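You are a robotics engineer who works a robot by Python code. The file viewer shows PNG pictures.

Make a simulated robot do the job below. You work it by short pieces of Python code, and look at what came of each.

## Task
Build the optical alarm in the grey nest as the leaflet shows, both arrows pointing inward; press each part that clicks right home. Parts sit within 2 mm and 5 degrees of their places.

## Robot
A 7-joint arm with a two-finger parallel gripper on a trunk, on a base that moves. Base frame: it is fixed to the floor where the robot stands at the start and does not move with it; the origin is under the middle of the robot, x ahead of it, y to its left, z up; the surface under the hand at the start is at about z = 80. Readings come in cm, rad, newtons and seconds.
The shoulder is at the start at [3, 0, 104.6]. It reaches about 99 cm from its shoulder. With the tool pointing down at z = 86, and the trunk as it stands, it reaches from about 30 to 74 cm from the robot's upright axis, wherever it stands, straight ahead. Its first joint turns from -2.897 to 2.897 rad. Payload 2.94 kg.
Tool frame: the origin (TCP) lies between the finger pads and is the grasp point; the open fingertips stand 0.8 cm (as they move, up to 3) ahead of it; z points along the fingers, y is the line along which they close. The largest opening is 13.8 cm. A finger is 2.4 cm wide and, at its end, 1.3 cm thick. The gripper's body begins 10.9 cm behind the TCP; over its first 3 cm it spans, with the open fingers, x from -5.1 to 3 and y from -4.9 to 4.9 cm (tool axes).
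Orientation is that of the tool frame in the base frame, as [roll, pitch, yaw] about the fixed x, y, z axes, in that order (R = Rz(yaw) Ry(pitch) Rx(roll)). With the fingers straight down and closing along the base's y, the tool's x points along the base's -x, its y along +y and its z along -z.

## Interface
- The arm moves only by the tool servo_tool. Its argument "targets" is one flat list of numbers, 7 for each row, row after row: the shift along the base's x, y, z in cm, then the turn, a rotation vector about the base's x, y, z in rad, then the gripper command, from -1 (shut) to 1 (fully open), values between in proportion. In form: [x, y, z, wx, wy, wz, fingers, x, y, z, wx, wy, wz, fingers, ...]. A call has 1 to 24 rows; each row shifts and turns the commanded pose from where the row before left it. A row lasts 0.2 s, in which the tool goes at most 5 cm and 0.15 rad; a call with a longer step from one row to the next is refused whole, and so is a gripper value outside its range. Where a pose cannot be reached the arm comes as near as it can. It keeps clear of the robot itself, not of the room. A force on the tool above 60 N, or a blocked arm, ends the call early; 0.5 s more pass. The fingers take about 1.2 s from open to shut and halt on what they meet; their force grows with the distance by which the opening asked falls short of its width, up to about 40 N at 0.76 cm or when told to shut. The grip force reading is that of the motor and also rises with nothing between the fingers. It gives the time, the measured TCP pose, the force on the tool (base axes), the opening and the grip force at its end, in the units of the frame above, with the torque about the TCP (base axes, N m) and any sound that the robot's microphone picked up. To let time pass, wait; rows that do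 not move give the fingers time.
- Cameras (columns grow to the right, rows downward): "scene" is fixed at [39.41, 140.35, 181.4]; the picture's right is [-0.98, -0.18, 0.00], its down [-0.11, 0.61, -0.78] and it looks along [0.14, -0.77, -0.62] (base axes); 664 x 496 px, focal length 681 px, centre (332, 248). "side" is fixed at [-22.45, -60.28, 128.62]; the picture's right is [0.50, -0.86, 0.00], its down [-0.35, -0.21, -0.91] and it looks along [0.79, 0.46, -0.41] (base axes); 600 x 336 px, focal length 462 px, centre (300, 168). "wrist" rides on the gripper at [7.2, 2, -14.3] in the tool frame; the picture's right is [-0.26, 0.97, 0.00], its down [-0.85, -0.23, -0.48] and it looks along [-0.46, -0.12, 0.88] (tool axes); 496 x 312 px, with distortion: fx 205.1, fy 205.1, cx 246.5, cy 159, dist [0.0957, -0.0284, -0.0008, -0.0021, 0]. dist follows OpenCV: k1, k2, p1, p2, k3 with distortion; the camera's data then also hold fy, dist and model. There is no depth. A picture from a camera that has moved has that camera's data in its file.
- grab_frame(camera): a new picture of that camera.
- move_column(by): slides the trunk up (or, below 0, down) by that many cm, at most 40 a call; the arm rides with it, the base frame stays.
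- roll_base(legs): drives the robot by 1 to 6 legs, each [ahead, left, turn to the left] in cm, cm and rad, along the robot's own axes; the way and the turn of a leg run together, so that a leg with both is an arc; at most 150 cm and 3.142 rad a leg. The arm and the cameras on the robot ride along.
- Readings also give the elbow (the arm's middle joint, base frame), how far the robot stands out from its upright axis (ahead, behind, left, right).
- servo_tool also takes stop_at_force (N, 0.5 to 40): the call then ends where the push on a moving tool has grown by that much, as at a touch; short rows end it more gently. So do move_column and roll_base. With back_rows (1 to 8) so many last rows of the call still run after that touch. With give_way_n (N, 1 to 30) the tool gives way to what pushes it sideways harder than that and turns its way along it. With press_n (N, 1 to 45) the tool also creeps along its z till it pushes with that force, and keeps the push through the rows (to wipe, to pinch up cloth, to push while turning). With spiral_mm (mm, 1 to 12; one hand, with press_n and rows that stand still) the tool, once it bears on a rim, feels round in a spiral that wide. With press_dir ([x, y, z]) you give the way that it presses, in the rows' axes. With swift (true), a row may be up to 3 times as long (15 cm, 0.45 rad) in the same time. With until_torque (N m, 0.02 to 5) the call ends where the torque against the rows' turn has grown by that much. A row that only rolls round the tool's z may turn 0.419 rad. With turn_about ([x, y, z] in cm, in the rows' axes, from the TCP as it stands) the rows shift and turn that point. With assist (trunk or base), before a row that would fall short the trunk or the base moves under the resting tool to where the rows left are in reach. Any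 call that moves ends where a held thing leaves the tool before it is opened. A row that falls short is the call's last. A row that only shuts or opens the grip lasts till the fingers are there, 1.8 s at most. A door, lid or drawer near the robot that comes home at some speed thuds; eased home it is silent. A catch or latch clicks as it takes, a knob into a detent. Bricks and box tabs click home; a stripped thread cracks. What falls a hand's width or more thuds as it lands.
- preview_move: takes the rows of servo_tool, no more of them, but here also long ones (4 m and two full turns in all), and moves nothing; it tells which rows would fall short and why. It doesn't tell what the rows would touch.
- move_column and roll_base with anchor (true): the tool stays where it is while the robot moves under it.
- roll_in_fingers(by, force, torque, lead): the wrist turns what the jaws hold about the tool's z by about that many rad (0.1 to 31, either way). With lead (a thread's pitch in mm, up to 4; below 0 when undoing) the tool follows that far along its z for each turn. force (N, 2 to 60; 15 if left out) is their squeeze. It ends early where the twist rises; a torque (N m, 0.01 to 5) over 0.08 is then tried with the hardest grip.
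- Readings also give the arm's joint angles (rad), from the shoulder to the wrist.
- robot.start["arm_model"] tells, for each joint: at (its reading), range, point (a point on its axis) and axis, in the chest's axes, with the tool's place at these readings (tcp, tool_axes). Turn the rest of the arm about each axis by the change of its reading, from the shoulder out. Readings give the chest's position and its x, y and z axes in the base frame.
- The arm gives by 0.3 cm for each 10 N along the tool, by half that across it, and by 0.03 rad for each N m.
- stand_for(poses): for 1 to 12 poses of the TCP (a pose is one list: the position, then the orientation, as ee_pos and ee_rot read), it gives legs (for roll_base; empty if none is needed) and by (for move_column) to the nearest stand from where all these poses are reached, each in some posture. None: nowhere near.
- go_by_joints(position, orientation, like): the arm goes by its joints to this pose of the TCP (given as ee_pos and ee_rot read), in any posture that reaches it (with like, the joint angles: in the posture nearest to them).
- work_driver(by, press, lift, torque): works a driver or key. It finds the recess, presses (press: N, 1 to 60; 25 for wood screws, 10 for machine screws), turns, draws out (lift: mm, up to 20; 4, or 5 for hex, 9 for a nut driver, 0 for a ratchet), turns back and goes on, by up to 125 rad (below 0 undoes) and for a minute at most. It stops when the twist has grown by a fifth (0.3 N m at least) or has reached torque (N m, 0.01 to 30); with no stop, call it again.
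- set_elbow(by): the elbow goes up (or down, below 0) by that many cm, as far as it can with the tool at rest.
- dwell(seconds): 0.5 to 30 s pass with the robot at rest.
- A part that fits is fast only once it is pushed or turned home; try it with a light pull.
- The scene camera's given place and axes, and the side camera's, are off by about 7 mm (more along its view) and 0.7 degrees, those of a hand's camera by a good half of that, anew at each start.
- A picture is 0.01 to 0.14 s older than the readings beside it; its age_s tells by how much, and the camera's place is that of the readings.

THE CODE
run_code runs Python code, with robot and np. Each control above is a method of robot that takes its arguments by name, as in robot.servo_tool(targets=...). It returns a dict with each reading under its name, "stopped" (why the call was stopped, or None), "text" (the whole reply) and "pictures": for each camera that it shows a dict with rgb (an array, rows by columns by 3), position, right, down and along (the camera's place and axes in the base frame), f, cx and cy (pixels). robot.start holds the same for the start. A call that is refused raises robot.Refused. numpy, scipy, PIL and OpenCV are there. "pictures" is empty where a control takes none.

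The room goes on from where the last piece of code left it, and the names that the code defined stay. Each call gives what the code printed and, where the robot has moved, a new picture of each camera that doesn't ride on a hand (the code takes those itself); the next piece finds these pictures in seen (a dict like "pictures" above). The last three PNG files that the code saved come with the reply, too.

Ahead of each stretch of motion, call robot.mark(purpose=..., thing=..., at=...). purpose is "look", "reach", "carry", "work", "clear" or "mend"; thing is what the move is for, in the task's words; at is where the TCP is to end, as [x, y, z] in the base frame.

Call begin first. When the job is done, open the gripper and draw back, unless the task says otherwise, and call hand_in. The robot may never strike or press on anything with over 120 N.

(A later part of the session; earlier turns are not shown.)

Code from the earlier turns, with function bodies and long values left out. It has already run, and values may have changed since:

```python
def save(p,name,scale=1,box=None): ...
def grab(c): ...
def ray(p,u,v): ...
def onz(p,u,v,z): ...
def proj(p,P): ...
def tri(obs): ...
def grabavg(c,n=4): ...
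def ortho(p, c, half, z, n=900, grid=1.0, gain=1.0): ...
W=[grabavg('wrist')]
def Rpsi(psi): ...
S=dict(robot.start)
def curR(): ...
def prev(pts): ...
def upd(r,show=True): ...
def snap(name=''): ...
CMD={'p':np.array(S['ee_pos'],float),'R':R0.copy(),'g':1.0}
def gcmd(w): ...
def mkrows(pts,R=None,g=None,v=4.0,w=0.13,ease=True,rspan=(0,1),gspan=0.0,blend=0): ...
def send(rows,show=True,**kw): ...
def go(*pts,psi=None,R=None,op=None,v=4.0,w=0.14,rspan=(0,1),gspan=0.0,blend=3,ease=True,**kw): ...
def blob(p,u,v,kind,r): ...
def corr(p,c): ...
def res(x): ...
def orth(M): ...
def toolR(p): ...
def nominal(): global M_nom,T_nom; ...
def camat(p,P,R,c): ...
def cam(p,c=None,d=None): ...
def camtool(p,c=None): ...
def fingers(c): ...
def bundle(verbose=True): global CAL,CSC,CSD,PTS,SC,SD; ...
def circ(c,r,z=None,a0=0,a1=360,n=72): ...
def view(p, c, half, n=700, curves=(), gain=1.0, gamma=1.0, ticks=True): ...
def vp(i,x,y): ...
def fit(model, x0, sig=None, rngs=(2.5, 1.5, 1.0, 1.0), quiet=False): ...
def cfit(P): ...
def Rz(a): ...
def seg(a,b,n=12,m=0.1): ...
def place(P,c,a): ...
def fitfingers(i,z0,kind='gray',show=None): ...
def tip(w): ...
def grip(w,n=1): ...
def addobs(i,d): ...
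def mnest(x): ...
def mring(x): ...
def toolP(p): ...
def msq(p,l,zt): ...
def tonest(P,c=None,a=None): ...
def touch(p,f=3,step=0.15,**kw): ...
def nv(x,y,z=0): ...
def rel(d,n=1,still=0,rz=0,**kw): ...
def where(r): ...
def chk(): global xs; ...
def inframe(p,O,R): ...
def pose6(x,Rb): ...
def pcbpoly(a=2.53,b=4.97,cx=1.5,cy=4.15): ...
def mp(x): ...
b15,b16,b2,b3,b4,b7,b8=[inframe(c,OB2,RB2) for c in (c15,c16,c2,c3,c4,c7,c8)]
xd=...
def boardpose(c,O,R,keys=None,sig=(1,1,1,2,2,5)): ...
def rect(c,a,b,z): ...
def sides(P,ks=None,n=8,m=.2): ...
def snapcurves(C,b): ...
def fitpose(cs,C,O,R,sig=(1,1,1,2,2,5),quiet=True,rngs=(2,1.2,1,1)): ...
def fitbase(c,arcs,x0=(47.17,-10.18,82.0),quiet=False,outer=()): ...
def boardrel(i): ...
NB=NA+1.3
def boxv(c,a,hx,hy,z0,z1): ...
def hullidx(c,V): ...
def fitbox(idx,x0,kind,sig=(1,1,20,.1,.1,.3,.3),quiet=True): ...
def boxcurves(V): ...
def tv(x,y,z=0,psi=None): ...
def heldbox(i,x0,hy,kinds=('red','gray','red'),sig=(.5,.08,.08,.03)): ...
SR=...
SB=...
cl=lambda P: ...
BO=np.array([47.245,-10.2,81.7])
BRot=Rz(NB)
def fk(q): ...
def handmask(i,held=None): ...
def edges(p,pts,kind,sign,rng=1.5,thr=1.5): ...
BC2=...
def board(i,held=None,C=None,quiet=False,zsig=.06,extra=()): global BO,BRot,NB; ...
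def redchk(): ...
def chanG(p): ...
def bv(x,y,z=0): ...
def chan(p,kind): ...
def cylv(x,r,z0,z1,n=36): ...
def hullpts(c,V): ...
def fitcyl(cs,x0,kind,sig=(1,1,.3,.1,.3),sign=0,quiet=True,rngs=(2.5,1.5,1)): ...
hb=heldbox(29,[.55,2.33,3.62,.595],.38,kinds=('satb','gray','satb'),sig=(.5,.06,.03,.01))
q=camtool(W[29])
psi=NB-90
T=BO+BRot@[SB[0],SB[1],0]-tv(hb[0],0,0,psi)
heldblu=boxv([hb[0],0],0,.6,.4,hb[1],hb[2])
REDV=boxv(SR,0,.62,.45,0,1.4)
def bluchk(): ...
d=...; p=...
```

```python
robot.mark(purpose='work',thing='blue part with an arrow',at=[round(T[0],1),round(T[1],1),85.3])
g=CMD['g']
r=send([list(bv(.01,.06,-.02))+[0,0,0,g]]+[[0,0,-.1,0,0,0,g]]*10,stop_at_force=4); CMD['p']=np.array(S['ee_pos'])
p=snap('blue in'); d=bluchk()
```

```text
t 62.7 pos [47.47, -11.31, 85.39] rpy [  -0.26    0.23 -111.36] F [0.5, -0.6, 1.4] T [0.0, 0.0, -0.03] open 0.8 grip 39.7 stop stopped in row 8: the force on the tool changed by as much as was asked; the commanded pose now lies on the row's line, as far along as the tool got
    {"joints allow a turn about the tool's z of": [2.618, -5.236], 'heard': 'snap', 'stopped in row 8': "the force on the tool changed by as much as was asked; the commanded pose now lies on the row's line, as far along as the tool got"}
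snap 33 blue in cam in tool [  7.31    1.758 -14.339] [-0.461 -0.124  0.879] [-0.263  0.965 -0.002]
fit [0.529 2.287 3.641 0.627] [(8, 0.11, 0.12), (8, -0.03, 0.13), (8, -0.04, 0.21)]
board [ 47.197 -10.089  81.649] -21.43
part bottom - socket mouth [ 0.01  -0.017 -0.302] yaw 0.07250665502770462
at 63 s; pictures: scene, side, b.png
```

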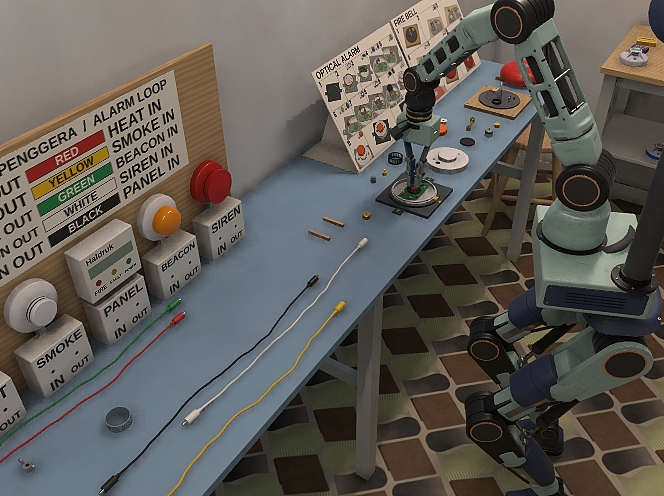

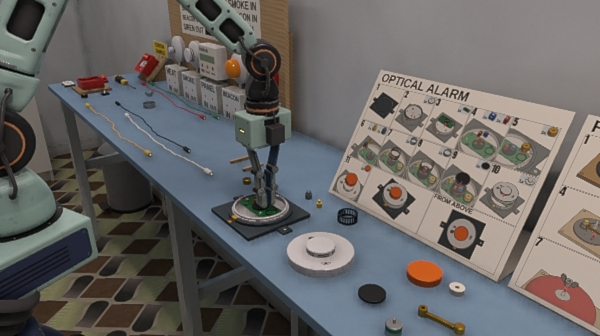

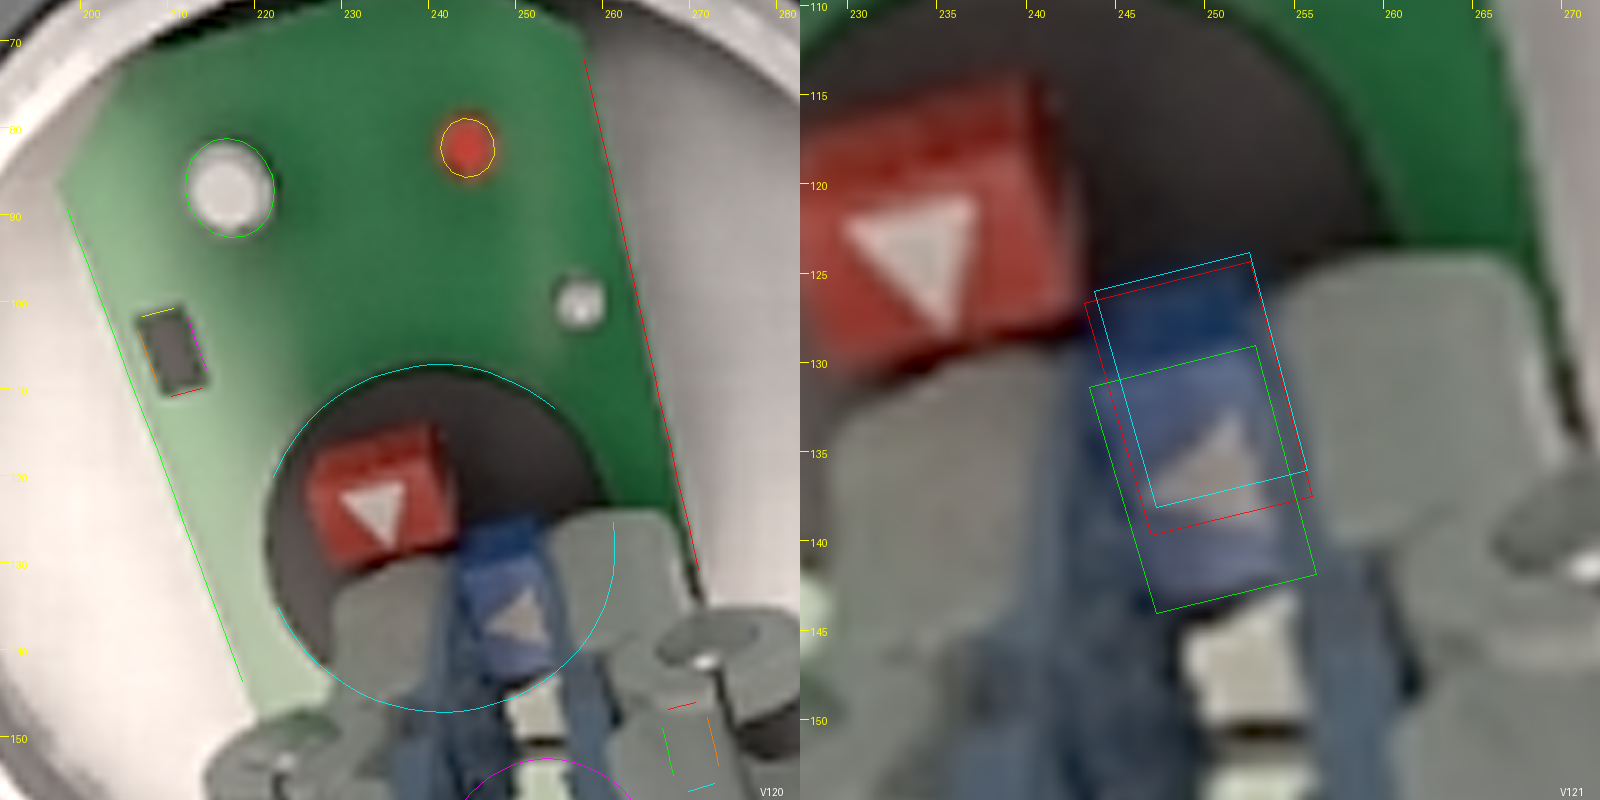

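```python
r=touch(CMD['p']+[0,0,-0.7],9,0.2)
p=snap('blue home'); d=bluchk()
robot.mark(purpose='clear',thing='blue part with an arrow',at=[round(T[0],1),round(T[1],1),87.5])
grip(1.35)
psi=NB-60
G=np.array([58.14,1.44,83.58])
robot.mark(purpose='reach',thing='brass sounder',at=G.round(1).tolist())
go(CMD['p']+bv(0,-.1,2.6),G+[0,0,4.2],G+[0,0,1.9],psi=psi,op=3.0,v=3,blend=1.3,rspan=(.15,.9),gspan=.15)
p=snap('buz hover'); save(p,'a.png',3); i=len(W)-1; W[i]['mask']=handmask(i); c=cam(i)
xbz=fitcyl([2,3,i],[58.14,1.44,1.03,79.88,81.07],'yel'); print(xbz,'in tool',(np.r_[xbz[:2],xbz[4]]-c['P'])@c['R'])
h=onz(c,*blob(c,*proj(c,PTS['buz'])[0],'dark',4.5),81.07); print(h,(h-c['P'])@c['R'])
```

```text
t 64.0 pos [47.47, -11.31, 85.39] rpy [  -0.26    0.23 -111.36] F [0.6, 0.2, 1.2] T [-0.05, 0.04, -0.05] open 0.8 grip 39.4 stop stopped in row 4: the force on the tool changed by as much as was asked; the commanded pose now lies on the row's line, as far along as the tool got
    {"joints allow a turn about the tool's z of": [2.618, -5.236], 'stopped in row 4': "the force on the tool changed by as much as was asked; the commanded pose now lies on the row's line, as far along as the tool got"}
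STOPPED stopped in row 4: the force on the tool changed by as much as was asked; the commanded pose now lies on the row's line, as far along as the tool got
snap 34 blue home cam in tool [  7.31    1.758 -14.339] [-0.461 -0.124  0.879] [-0.263  0.965 -0.002]
fit [0.532 2.279 3.644 0.626] [(8, 0.16, 0.13), (8, -0.06, 0.12), (8, -0.05, 0.16)]
board [ 47.193 -10.087  81.648] -21.4
part bottom - socket mouth [ 0.014 -0.017 -0.3  ] yaw 0.03739738338248334
t 64.5 pos [47.36, -11.24, 85.31] rpy [  -0.26    0.23 -111.36] F [-0.4, 1.4, 0.7] T [0.01, -0.05, -0.02] open 1.41 grip 0.0 stop None
    {'mean force': [0.06, -0.45, 0.25], "joints allow a turn about the tool's z of": [2.618, -5.236]}
t 66.8 pos [58.16, 1.43, 85.32] rpy [ -0.09  -0.11 -81.51] F [-0.2, 0.4, 0.1] T [-0.03, -0.01, 0.01] open 3.03 grip 0.1 stop None
    {"joints allow a turn about the tool's z of": [2.618, -5.061]}
   err [ 0.02 -0.01 -0.16]
snap 35 buz hover cam in tool [  7.384   1.791 -14.488] [-0.46  -0.125  0.879] [-0.261  0.965  0.001]
[58.136  1.383  0.976 79.882 81.037] in tool [-0.041 -0.004  4.298]
[58.167  1.371 81.07 ] [-0.057  0.025  4.265]
at 67 s; pictures: scene, side, b.png, a.png
```

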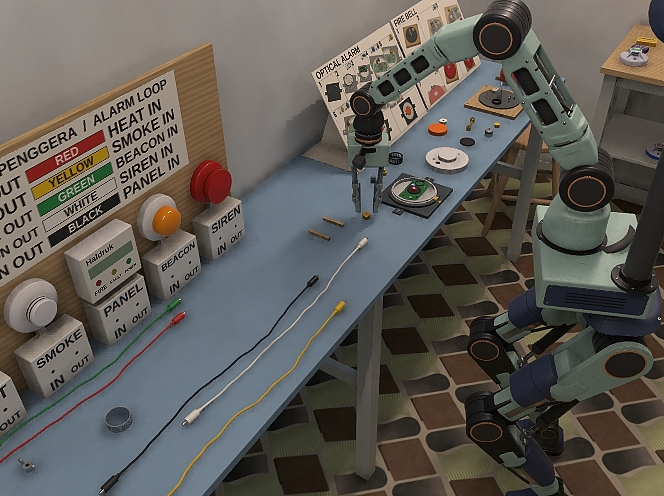

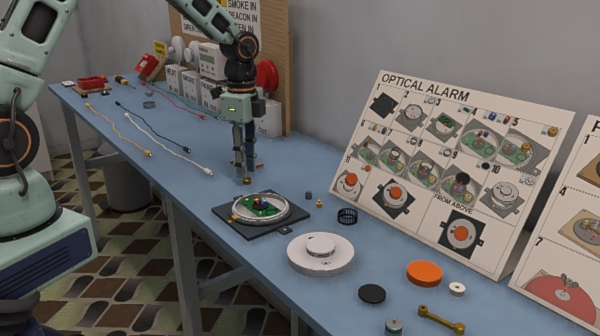

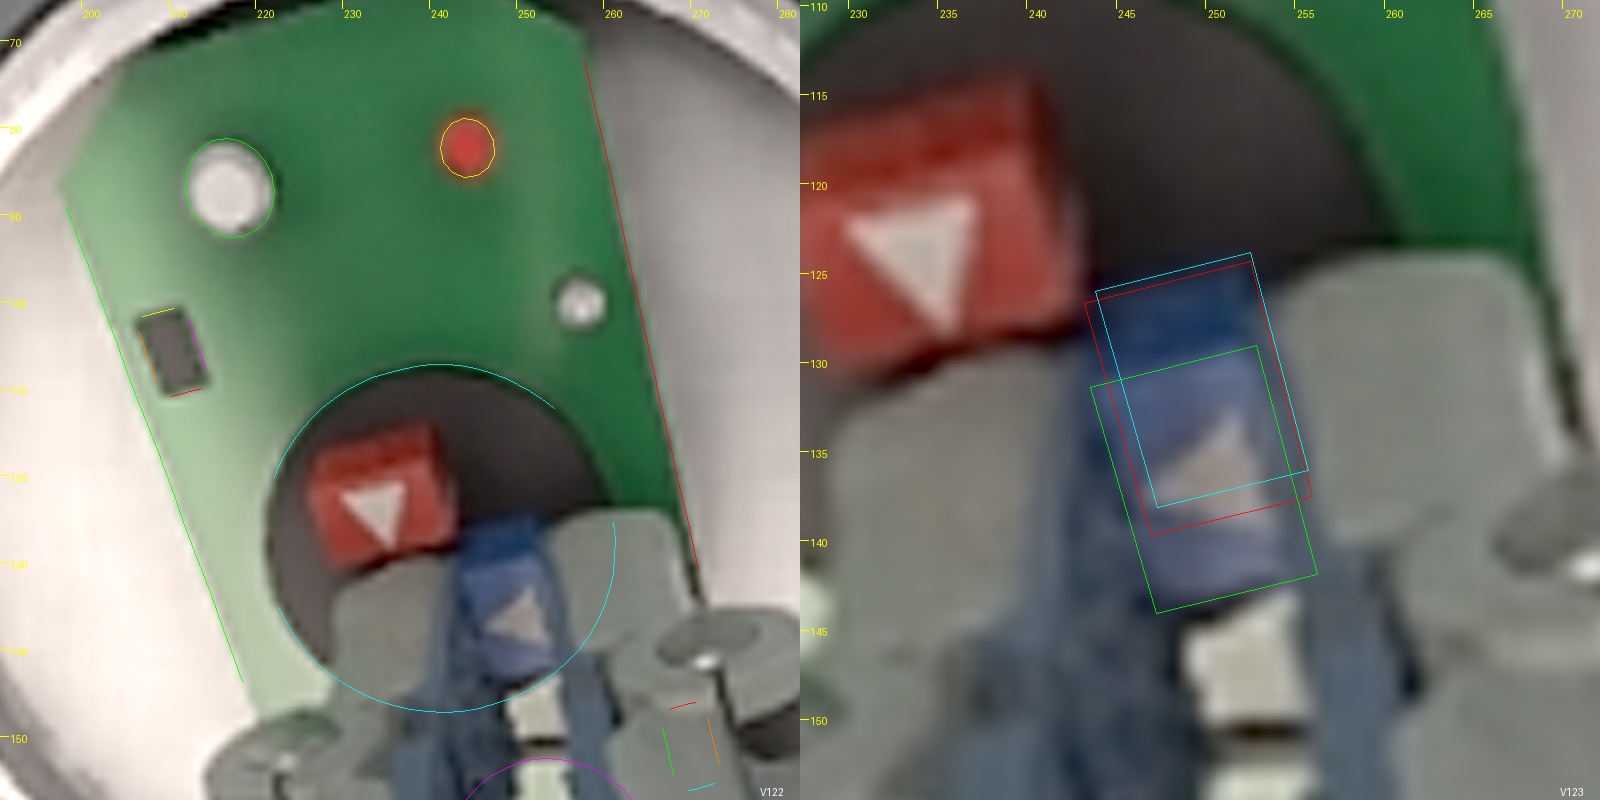

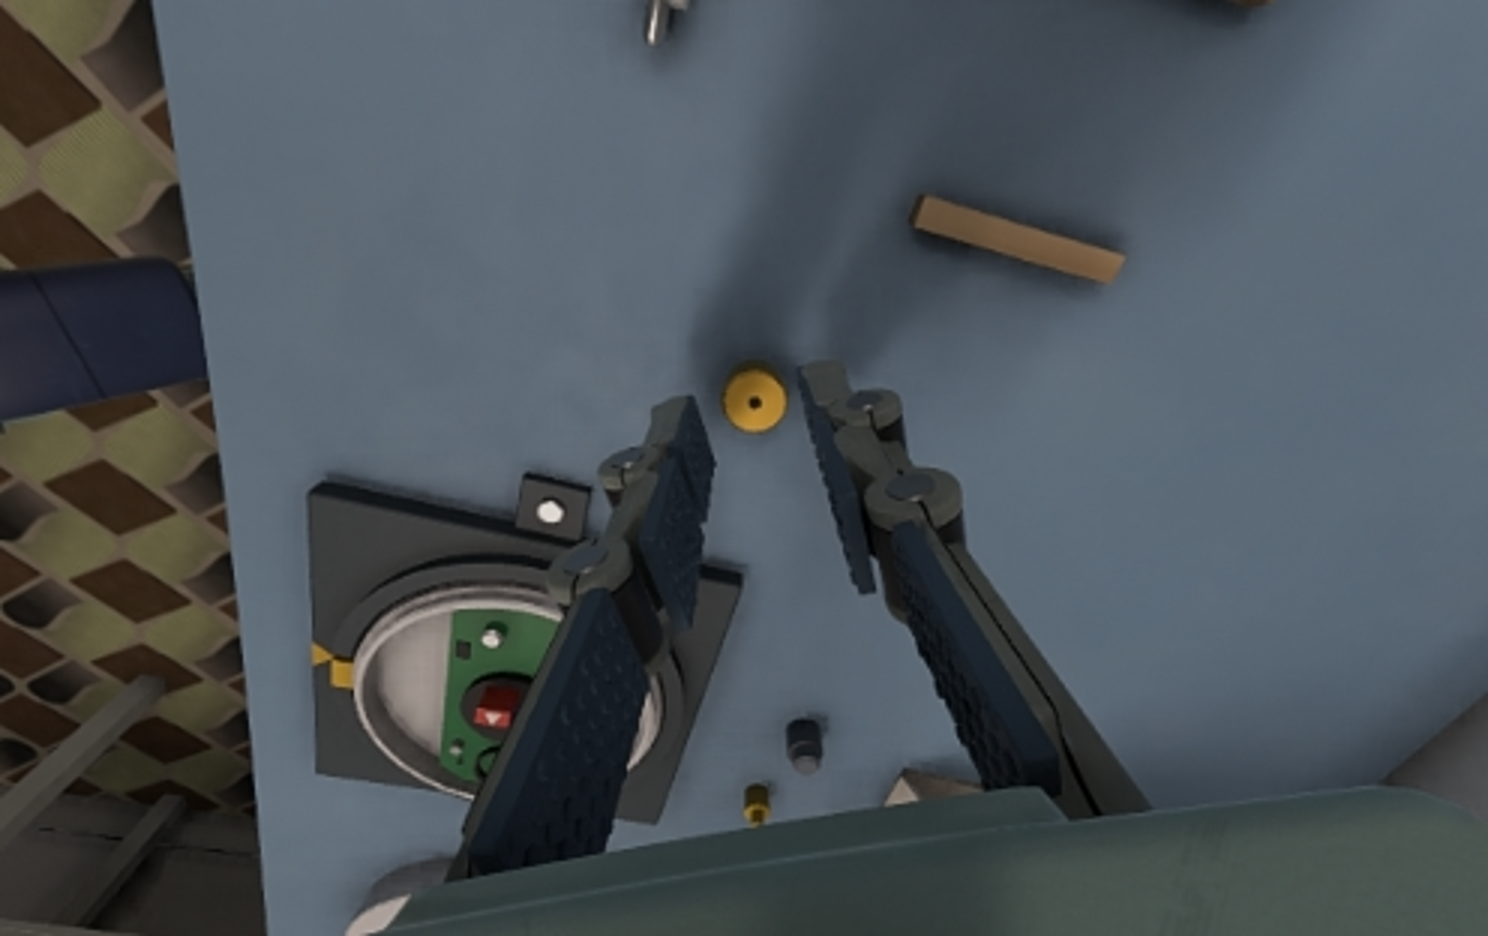

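```python
go(CMD['p']+tv(-.05,0,1.8),op=2.6,v=1.2); grip(1.3)
p=snap('buz gripped'); i=len(W)-1; q=camtool(W[i]); q['mask']=handmask(i)
zt=S['ee_pos'][2]-81.07; zb=S['ee_pos'][2]-79.88
hz=onz(q,*blob(q,*proj(q,[0,0,zt])[0],'dark',4.5),zt); print(hz,zb)
def mring2(x):
    o=[]
    for b,a in[(b15,268),(b16,265),(b3,245),(b2,262),(b7,45)]:
        o+=[(b,circ(x,x[3],x[2],a-60,a+60,24),'gray',-1),(b,circ(x,x[4],0,a-60,a+60,24),'gray',1),(b,circ(x,x[3],0,a+120,a+240,24),'gray',-1),(b,circ(x,x[4],x[2],a+120,a+240,24),'gray',1)]
    return o
xz2=fit(mring2,[0.2,-3.7,.25,1.27,1.05],rngs=(1.2,1,1))
save(np.hstack([view(b,xz2[:3],1.8,450,[circ(xz2,xz2[3]),circ(xz2,xz2[4]),circ(xz2,xz2[4],0)],gain=1.4) for b in(b16,b3,b7)]+[view(q,hz,2,450,[circ(hz,1.0),circ(hz,1.0,zb)])]),'a.png')
```

```text
t 67.5 pos [58.05, 1.35, 83.58] rpy [ -0.09   0.   -81.57] F [0.0, -0.2, -0.2] T [-0.01, 0.01, -0.01] open 2.61 grip 0.0 stop None
    {"joints allow a turn about the tool's z of": [2.618, -5.061]}
   err [-0.097 -0.041 -0.1  ]
t 68.5 pos [58.04, 1.35, 83.57] rpy [ -0.09   0.   -81.57] F [0.9, 0.2, 0.7] T [0.0, 0.01, 0.0] open 2.07 grip 39.8 stop None
    {'mean force': [0.04, 0.0, -0.06], "joints allow a turn about the tool's z of": [2.618, -5.061]}
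snap 36 buz gripped cam in tool [  7.339   1.955 -14.353] [-0.46  -0.123  0.879] [-0.259  0.966 -0.   ]
[ 0.013 -0.022  2.5  ] 3.6899999999999977
fit [ 0.216 -3.678  0.34   1.42   0.943] [(17, -0.24, 0.21), (23, 0.14, 0.16), (23, 0.03, 0.17), (23, -0.0, 0.14), (15, 0.03, 0.17), (24, 0.0, 0.28), (24, 0.13, 0.12), (24, -0.3, 0.18), (18, -0.53, 0.16), (13, 0.86, 0.07), (12, -0.72, 0.09), (24, 0.07, 0.13), (17, -0.56, 0.14), (22, 0.79, 0.09), (5, -0.79, 0.07), (24, 0.44, 0.1), (19, 0.11, 0.24), (20, -0.14, 0.19), (14, 0.19, 0.28), (23, -0.46, 0.29)]
at 69 s; pictures: scene, side, a.png
```

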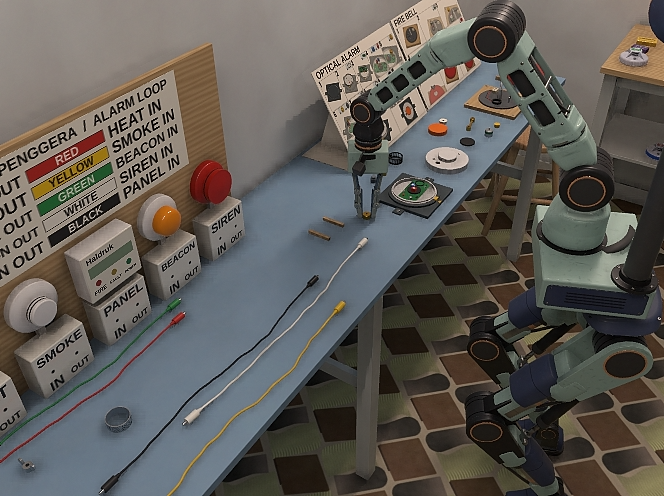

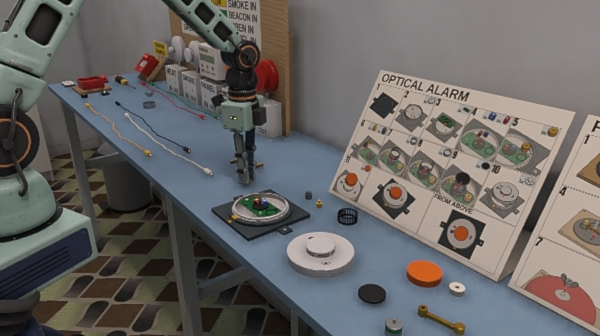

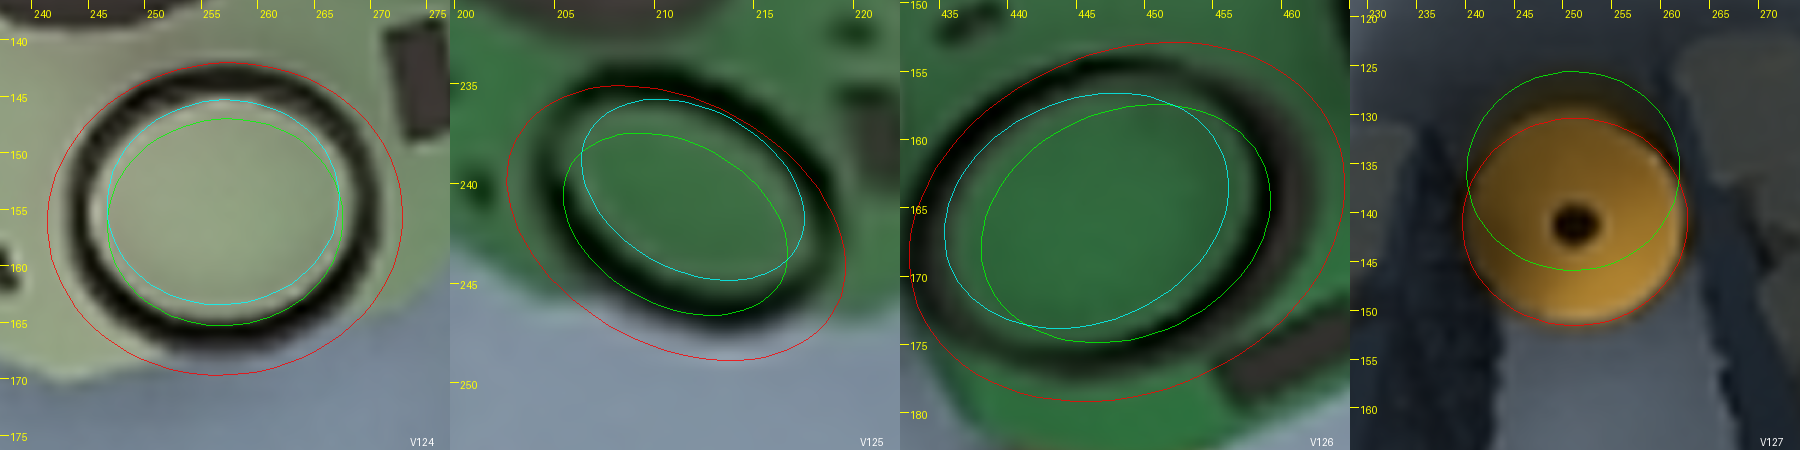

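```python
xz2=fit(lambda x:[(a,b,c,-d) for a,b,c,d in mring2(x)],[0.2,-3.7,.25,1.27,1.05],rngs=(1.2,1,1))
psi=NB-60
T=BO+BRot@[xz2[0],xz2[1],0]-tv(hz[0],0,0,psi); T[2]=86.05
robot.mark(purpose='carry',thing='brass sounder',at=[round(T[0],1),round(T[1],1),85.3])
go(CMD['p']+[0,0,4.4],T+[0,0,1.9],T,psi=psi,v=3,blend=1.3)
p=snap('buz over ring'); save(p,'a.png',5,(150,0,350,180))
BLUV=boxv(SB,0,.45,.62,0,1.4)
def pchk(pt,held,tgt,curves,extra,C=None,half=2):
    i=len(W)-1
    b,P,R=board(i,held,C=C,quiet=True,extra=extra)
    d=P+R@pt-tgt; print('part bottom - target',d,'yaw',np.degrees(np.arctan2(R[1,1],R[0,1])).round(2))
    n=len(held)//2
    save(np.hstack([view(b,[0,0,0],5.8,800,[P for P,k in (BC2 if C is None else C)],gain=1.6,gamma=.7),view(b,tgt,half,800,curves+[held[:n]@R.T+P,held[n:]@R.T+P],gain=1.6,gamma=.7)]),'b.png')
    return d
buzchk=lambda:pchk([hz[0],-.01,zb],cylv([hz[0],-.01],1.035,zt,zb),xz2[:3],[circ(xz2,xz2[4])],[REDV,BLUV])
d=buzchk()
```

```text
fit [ 0.222 -3.674  0.254  1.262  1.099] [(24, 0.01, 0.18), (24, -0.05, 0.09), (24, 0.11, 0.15), (24, 0.15, 0.23), (24, -0.19, 0.15), (24, -0.1, 0.13), (24, 0.11, 0.14), (24, 0.2, 0.18), (24, 0.22, 0.23), (24, 0.1, 0.09), (24, 0.01, 0.14), (24, -0.41, 0.07), (24, 0.11, 0.12), (24, 0.2, 0.07), (24, -0.19, 0.08), (24, -0.05, 0.13), (17, -0.66, 0.34), (24, -0.08, 0.14), (23, 0.29, 0.32), (20, -0.13, 0.47)]
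t 71.1 pos [45.97, -13.53, 85.83] rpy [ -0.09   0.   -81.57] F [-0.3, 0.4, -0.8] T [0.0, 0.01, 0.04] open 2.07 grip 39.8 stop None
    {"joints allow a turn about the tool's z of": [3.142, -4.712]}
   err [-0.092  0.072 -0.22 ]
snap 37 buz over ring cam in tool [  7.27    2.015 -14.463] [-0.458 -0.124  0.88 ] [-0.261  0.965  0.   ]
board [ 47.166 -10.013  81.659] -21.73
part bottom - target [-0.041 -0.035  0.238] yaw 30.16
at 71 s; pictures: scene, side, a.png, b.png
```

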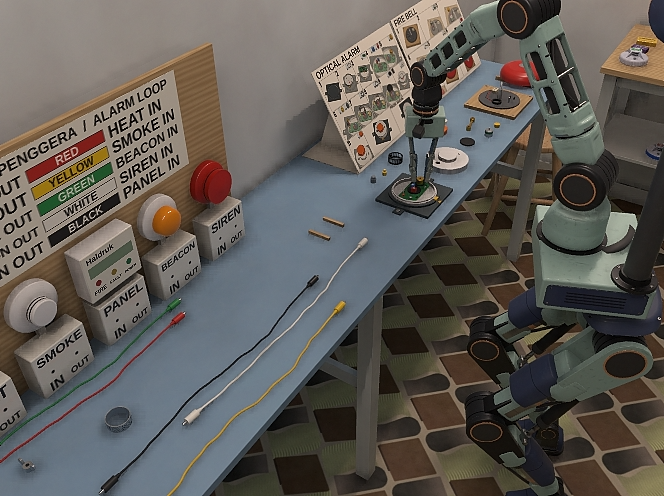

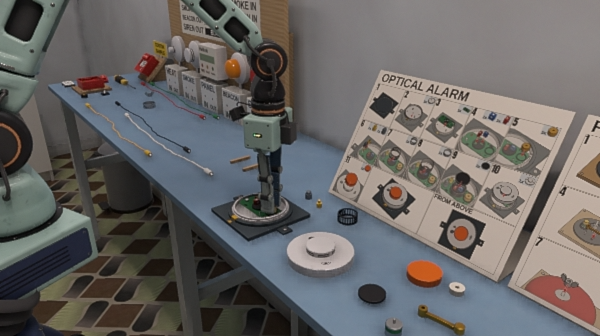

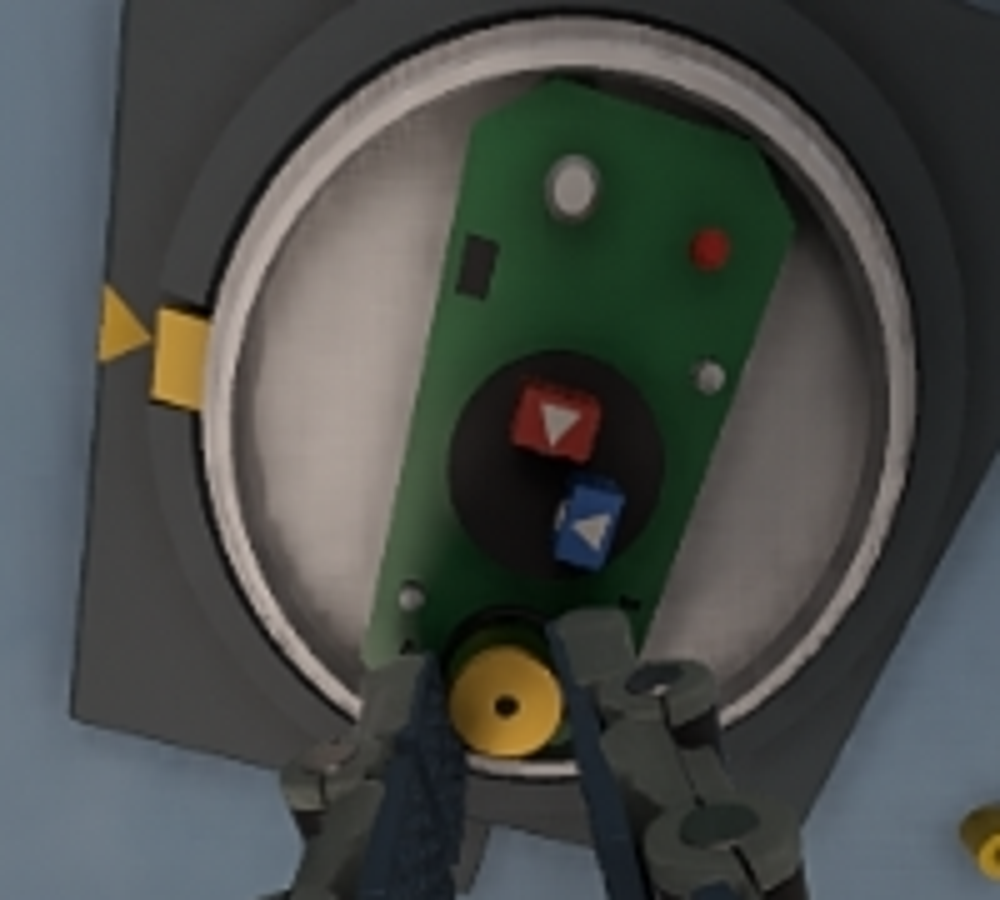

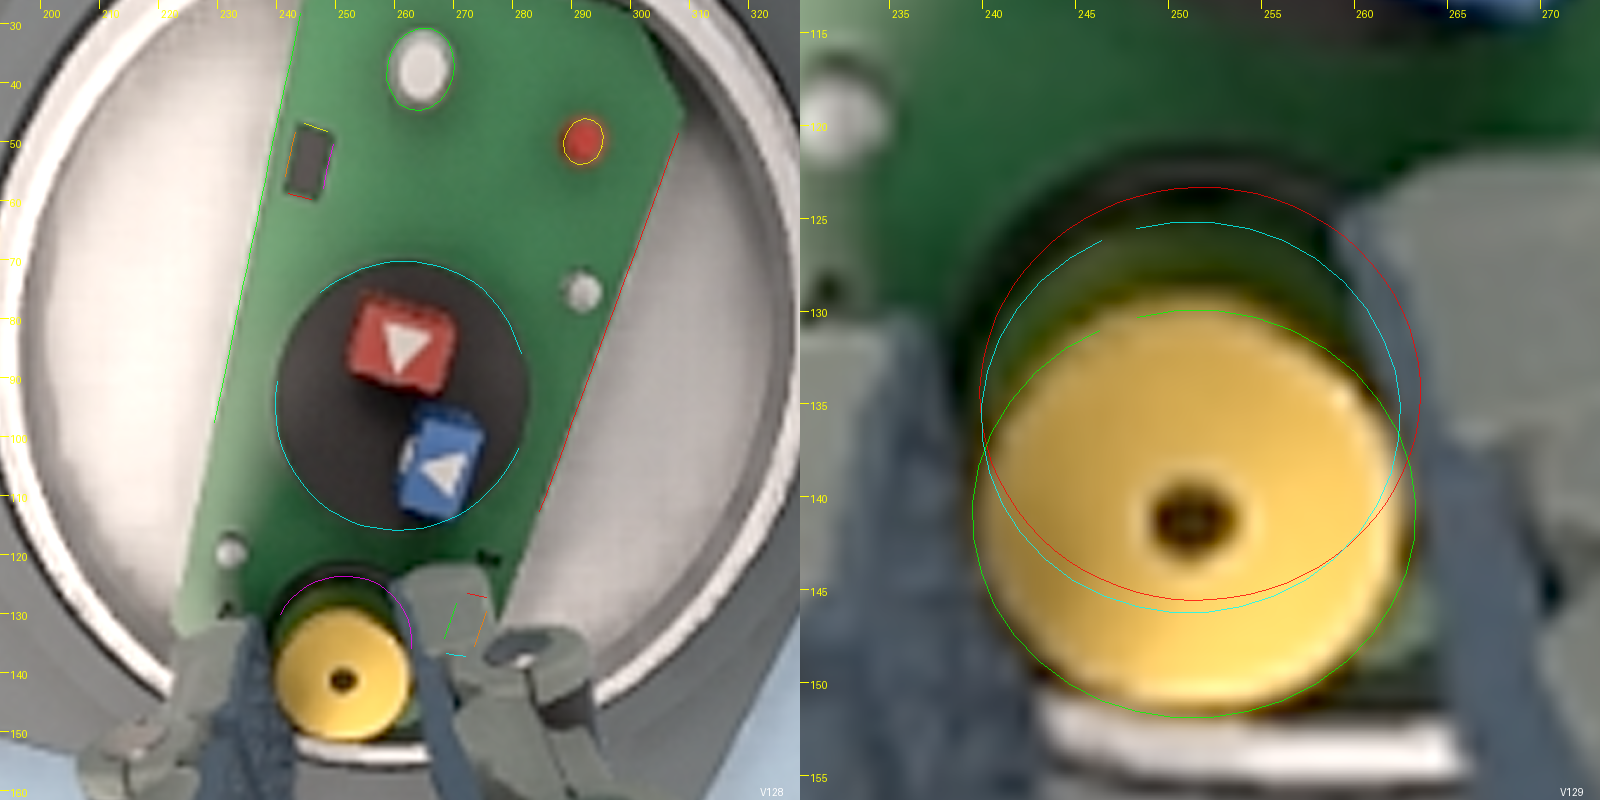

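```python
robot.mark(purpose='work',thing='brass sounder',at=[round(T[0],1),round(T[1],1),85.3])
def insert(dxy,depth,f=4,first=.06,step=.1):
    g=CMD['g']; n=int(round(depth/step)); p0=CMD['p'].copy()
    r=send([list(bv(dxy[0],dxy[1],-first))+[0,0,0,g]]+[[0,0,-step,0,0,0,g]]*n,stop_at_force=f)
    CMD['p']=np.array(S['ee_pos']) if r['stopped'] else p0+bv(dxy[0],dxy[1],-first-n*step)
    return r
r=insert((.055,.005),1.0,5)
p=snap('buz in'); d=buzchk()
```

```text
t 73.7 pos [46.08, -13.72, 85.53] rpy [ -0.09   0.   -81.57] F [0.3, 0.1, 1.7] T [0.01, -0.03, -0.02] open 2.07 grip 39.4 stop stopped in row 11: the force on the tool changed by as much as was asked; the commanded pose now lies on the row's line, as far along as the tool got
    {"joints allow a turn about the tool's z of": [3.142, -4.712], 'heard': 'snap', 'stopped in row 11': "the force on the tool changed by as much as was asked; the commanded pose now lies on the row's line, as far along as the tool got"}
snap 38 buz in cam in tool [  7.399   1.964 -14.253] [-0.46  -0.124  0.879] [-0.261  0.966 -0.   ]
board [ 47.211 -10.185  81.779] -21.58
part bottom - target [ 0.003 -0.018 -0.206] yaw 30.01
at 74 s; pictures: scene, side, b.png
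```

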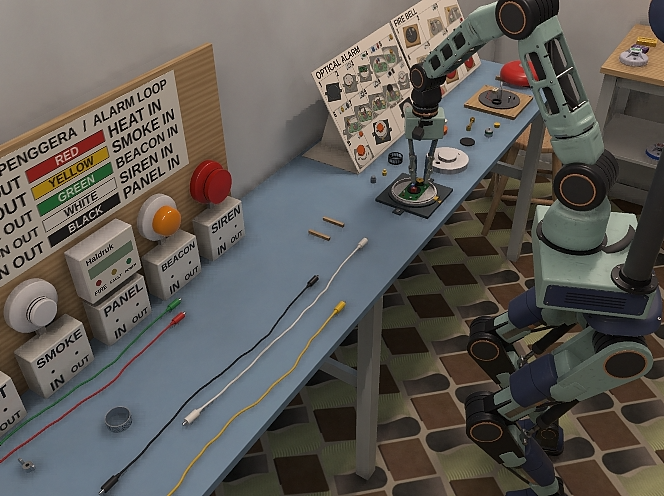

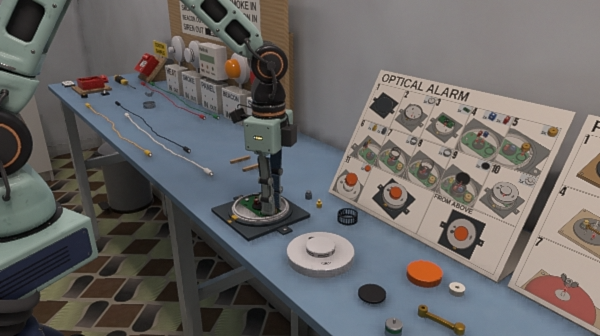

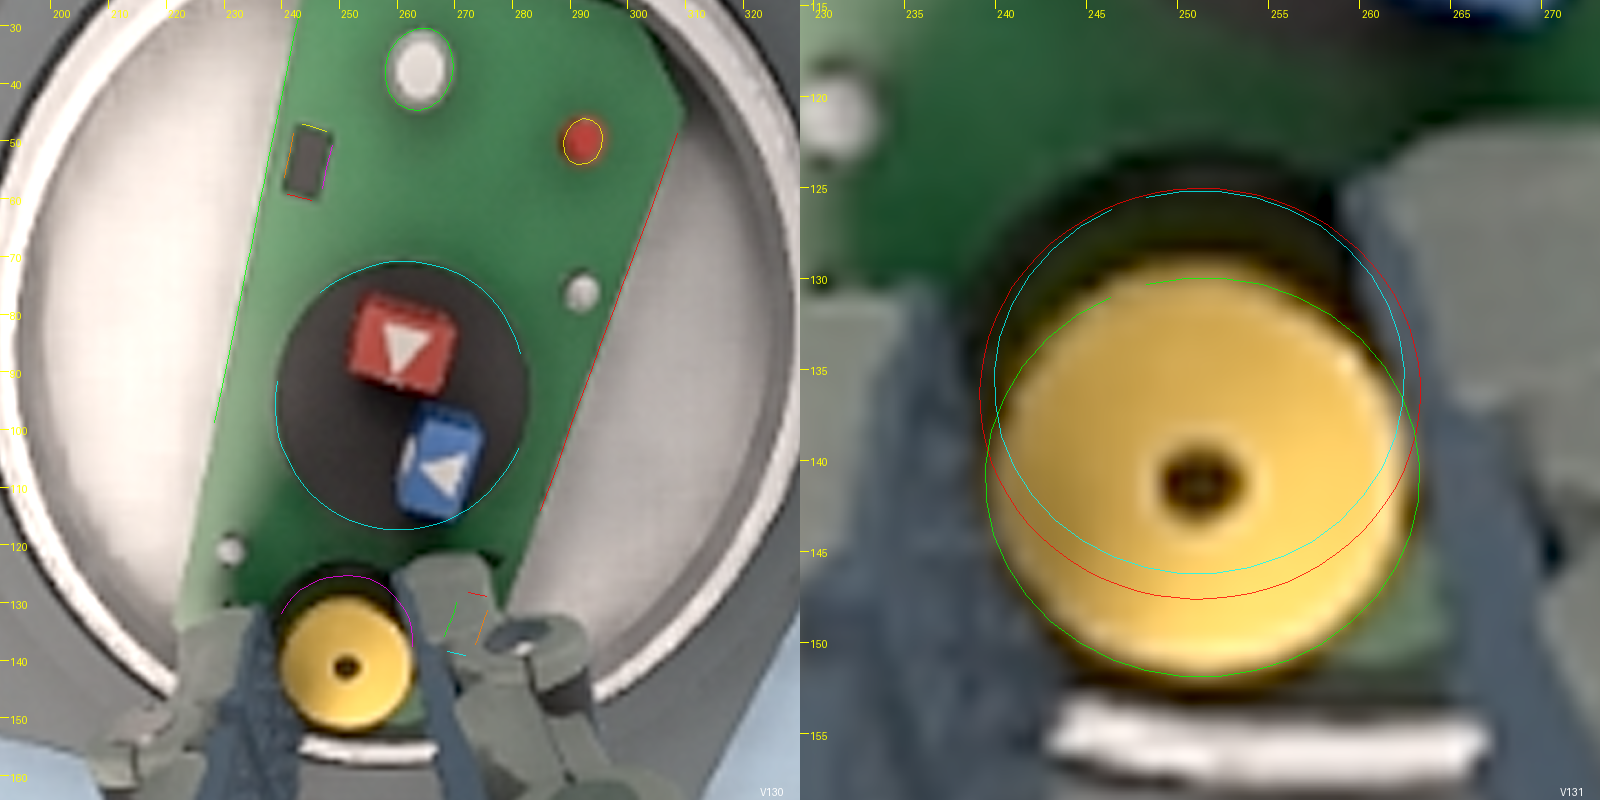

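```python
robot.mark(purpose='clear',thing='brass sounder',at=[round(T[0],1),round(T[1],1),87.5])
grip(2.6)
p=snap('buz released'); iref=len(W)-1
bref,_,_=board(iref,cylv([hz[0],-.01],1.035,zt,zb),quiet=True,extra=[REDV,BLUV])
c27=cam(27)
ty,e=tri([(cam(9),235.3,245.3),(cam(19),389.7,126),(cam(7),226.5,225.6),(cam(22),342/3,460/3),(c27,718/3,265/3)]); print(ty,e)
tg,e=tri([(cam(9),277.7,243.2),(cam(19),406,64.7),(cam(7),263.2,222.3),(cam(22),461/3,392/3),(c27,821/3,80/3)]); print(tg,e)
psi=NB-70
G=np.r_[ty[:2],83.58]-tv(-.2,0,0,psi)
robot.mark(purpose='reach',thing='yellow light pipe',at=G.round(1).tolist())
go(CMD['p']+[0,0,2.3],G+[0,0,4.1],G+[0,0,2.3],psi=psi,op=2.2,v=3,blend=1.3,rspan=(.15,.9),gspan=.3)
p=snap('yel hover'); save(p,'a.png',3); i=len(W)-1; W[i]['mask']=handmask(i); c=cam(i)
save(np.vstack([np.hstack([view(cam(j),t-[0,0,1],1.8,450,[circ(t,r1,79.88),circ(t,r1,zs),circ(t,r2)],gain=1.3,gamma=.8) for j in (i,27,22,25)]) for t,r1,zs,r2 in[(ty,.55,81.15,.28),(tg,.72,81.15,.54)]]),'b.png')
```

```text
t 74.3 pos [46.07, -13.71, 85.52] rpy [ -0.09   0.   -81.57] F [-0.4, 0.5, 0.5] T [0.0, 0.02, 0.0] open 2.57 grip 0.0 stop None
    {'mean force': [0.02, 0.35, 0.09], "joints allow a turn about the tool's z of": [3.142, -4.712]}
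snap 39 buz released cam in tool [  7.387   1.972 -14.263] [-0.46  -0.124  0.879] [-0.261  0.966  0.   ]
board [ 47.2   -10.177  81.8  ] -21.56
[ 56.115 -19.338  81.493] [array([ 0.3, -0.1]), array([0.1, 0.3]), array([-0. , -0.2]), array([-0.8, -0.4]), array([0.9, 0.4])]
[ 58.642 -15.286  81.559] [array([ 0.1, -0.2]), array([-0.1,  0.2]), array([0.2, 0.2]), array([-0.2, -0.3]), array([0.2, 0.5])]
t 76.2 pos [56.21, -19.07, 85.75] rpy [ -0.09   0.17 -91.36] F [-0.2, -0.3, 0.2] T [0.0, -0.02, -0.01] open 2.16 grip 0.0 stop None
    {"joints allow a turn about the tool's z of": [2.618, -4.538]}
   err [ 0.09   0.068 -0.13 ]
snap 40 yel hover cam in tool [  7.27    1.856 -14.321] [-0.46  -0.126  0.879] [-0.263  0.965  0.001]
at 76 s; pictures: scene, side, a.png, b.png
```

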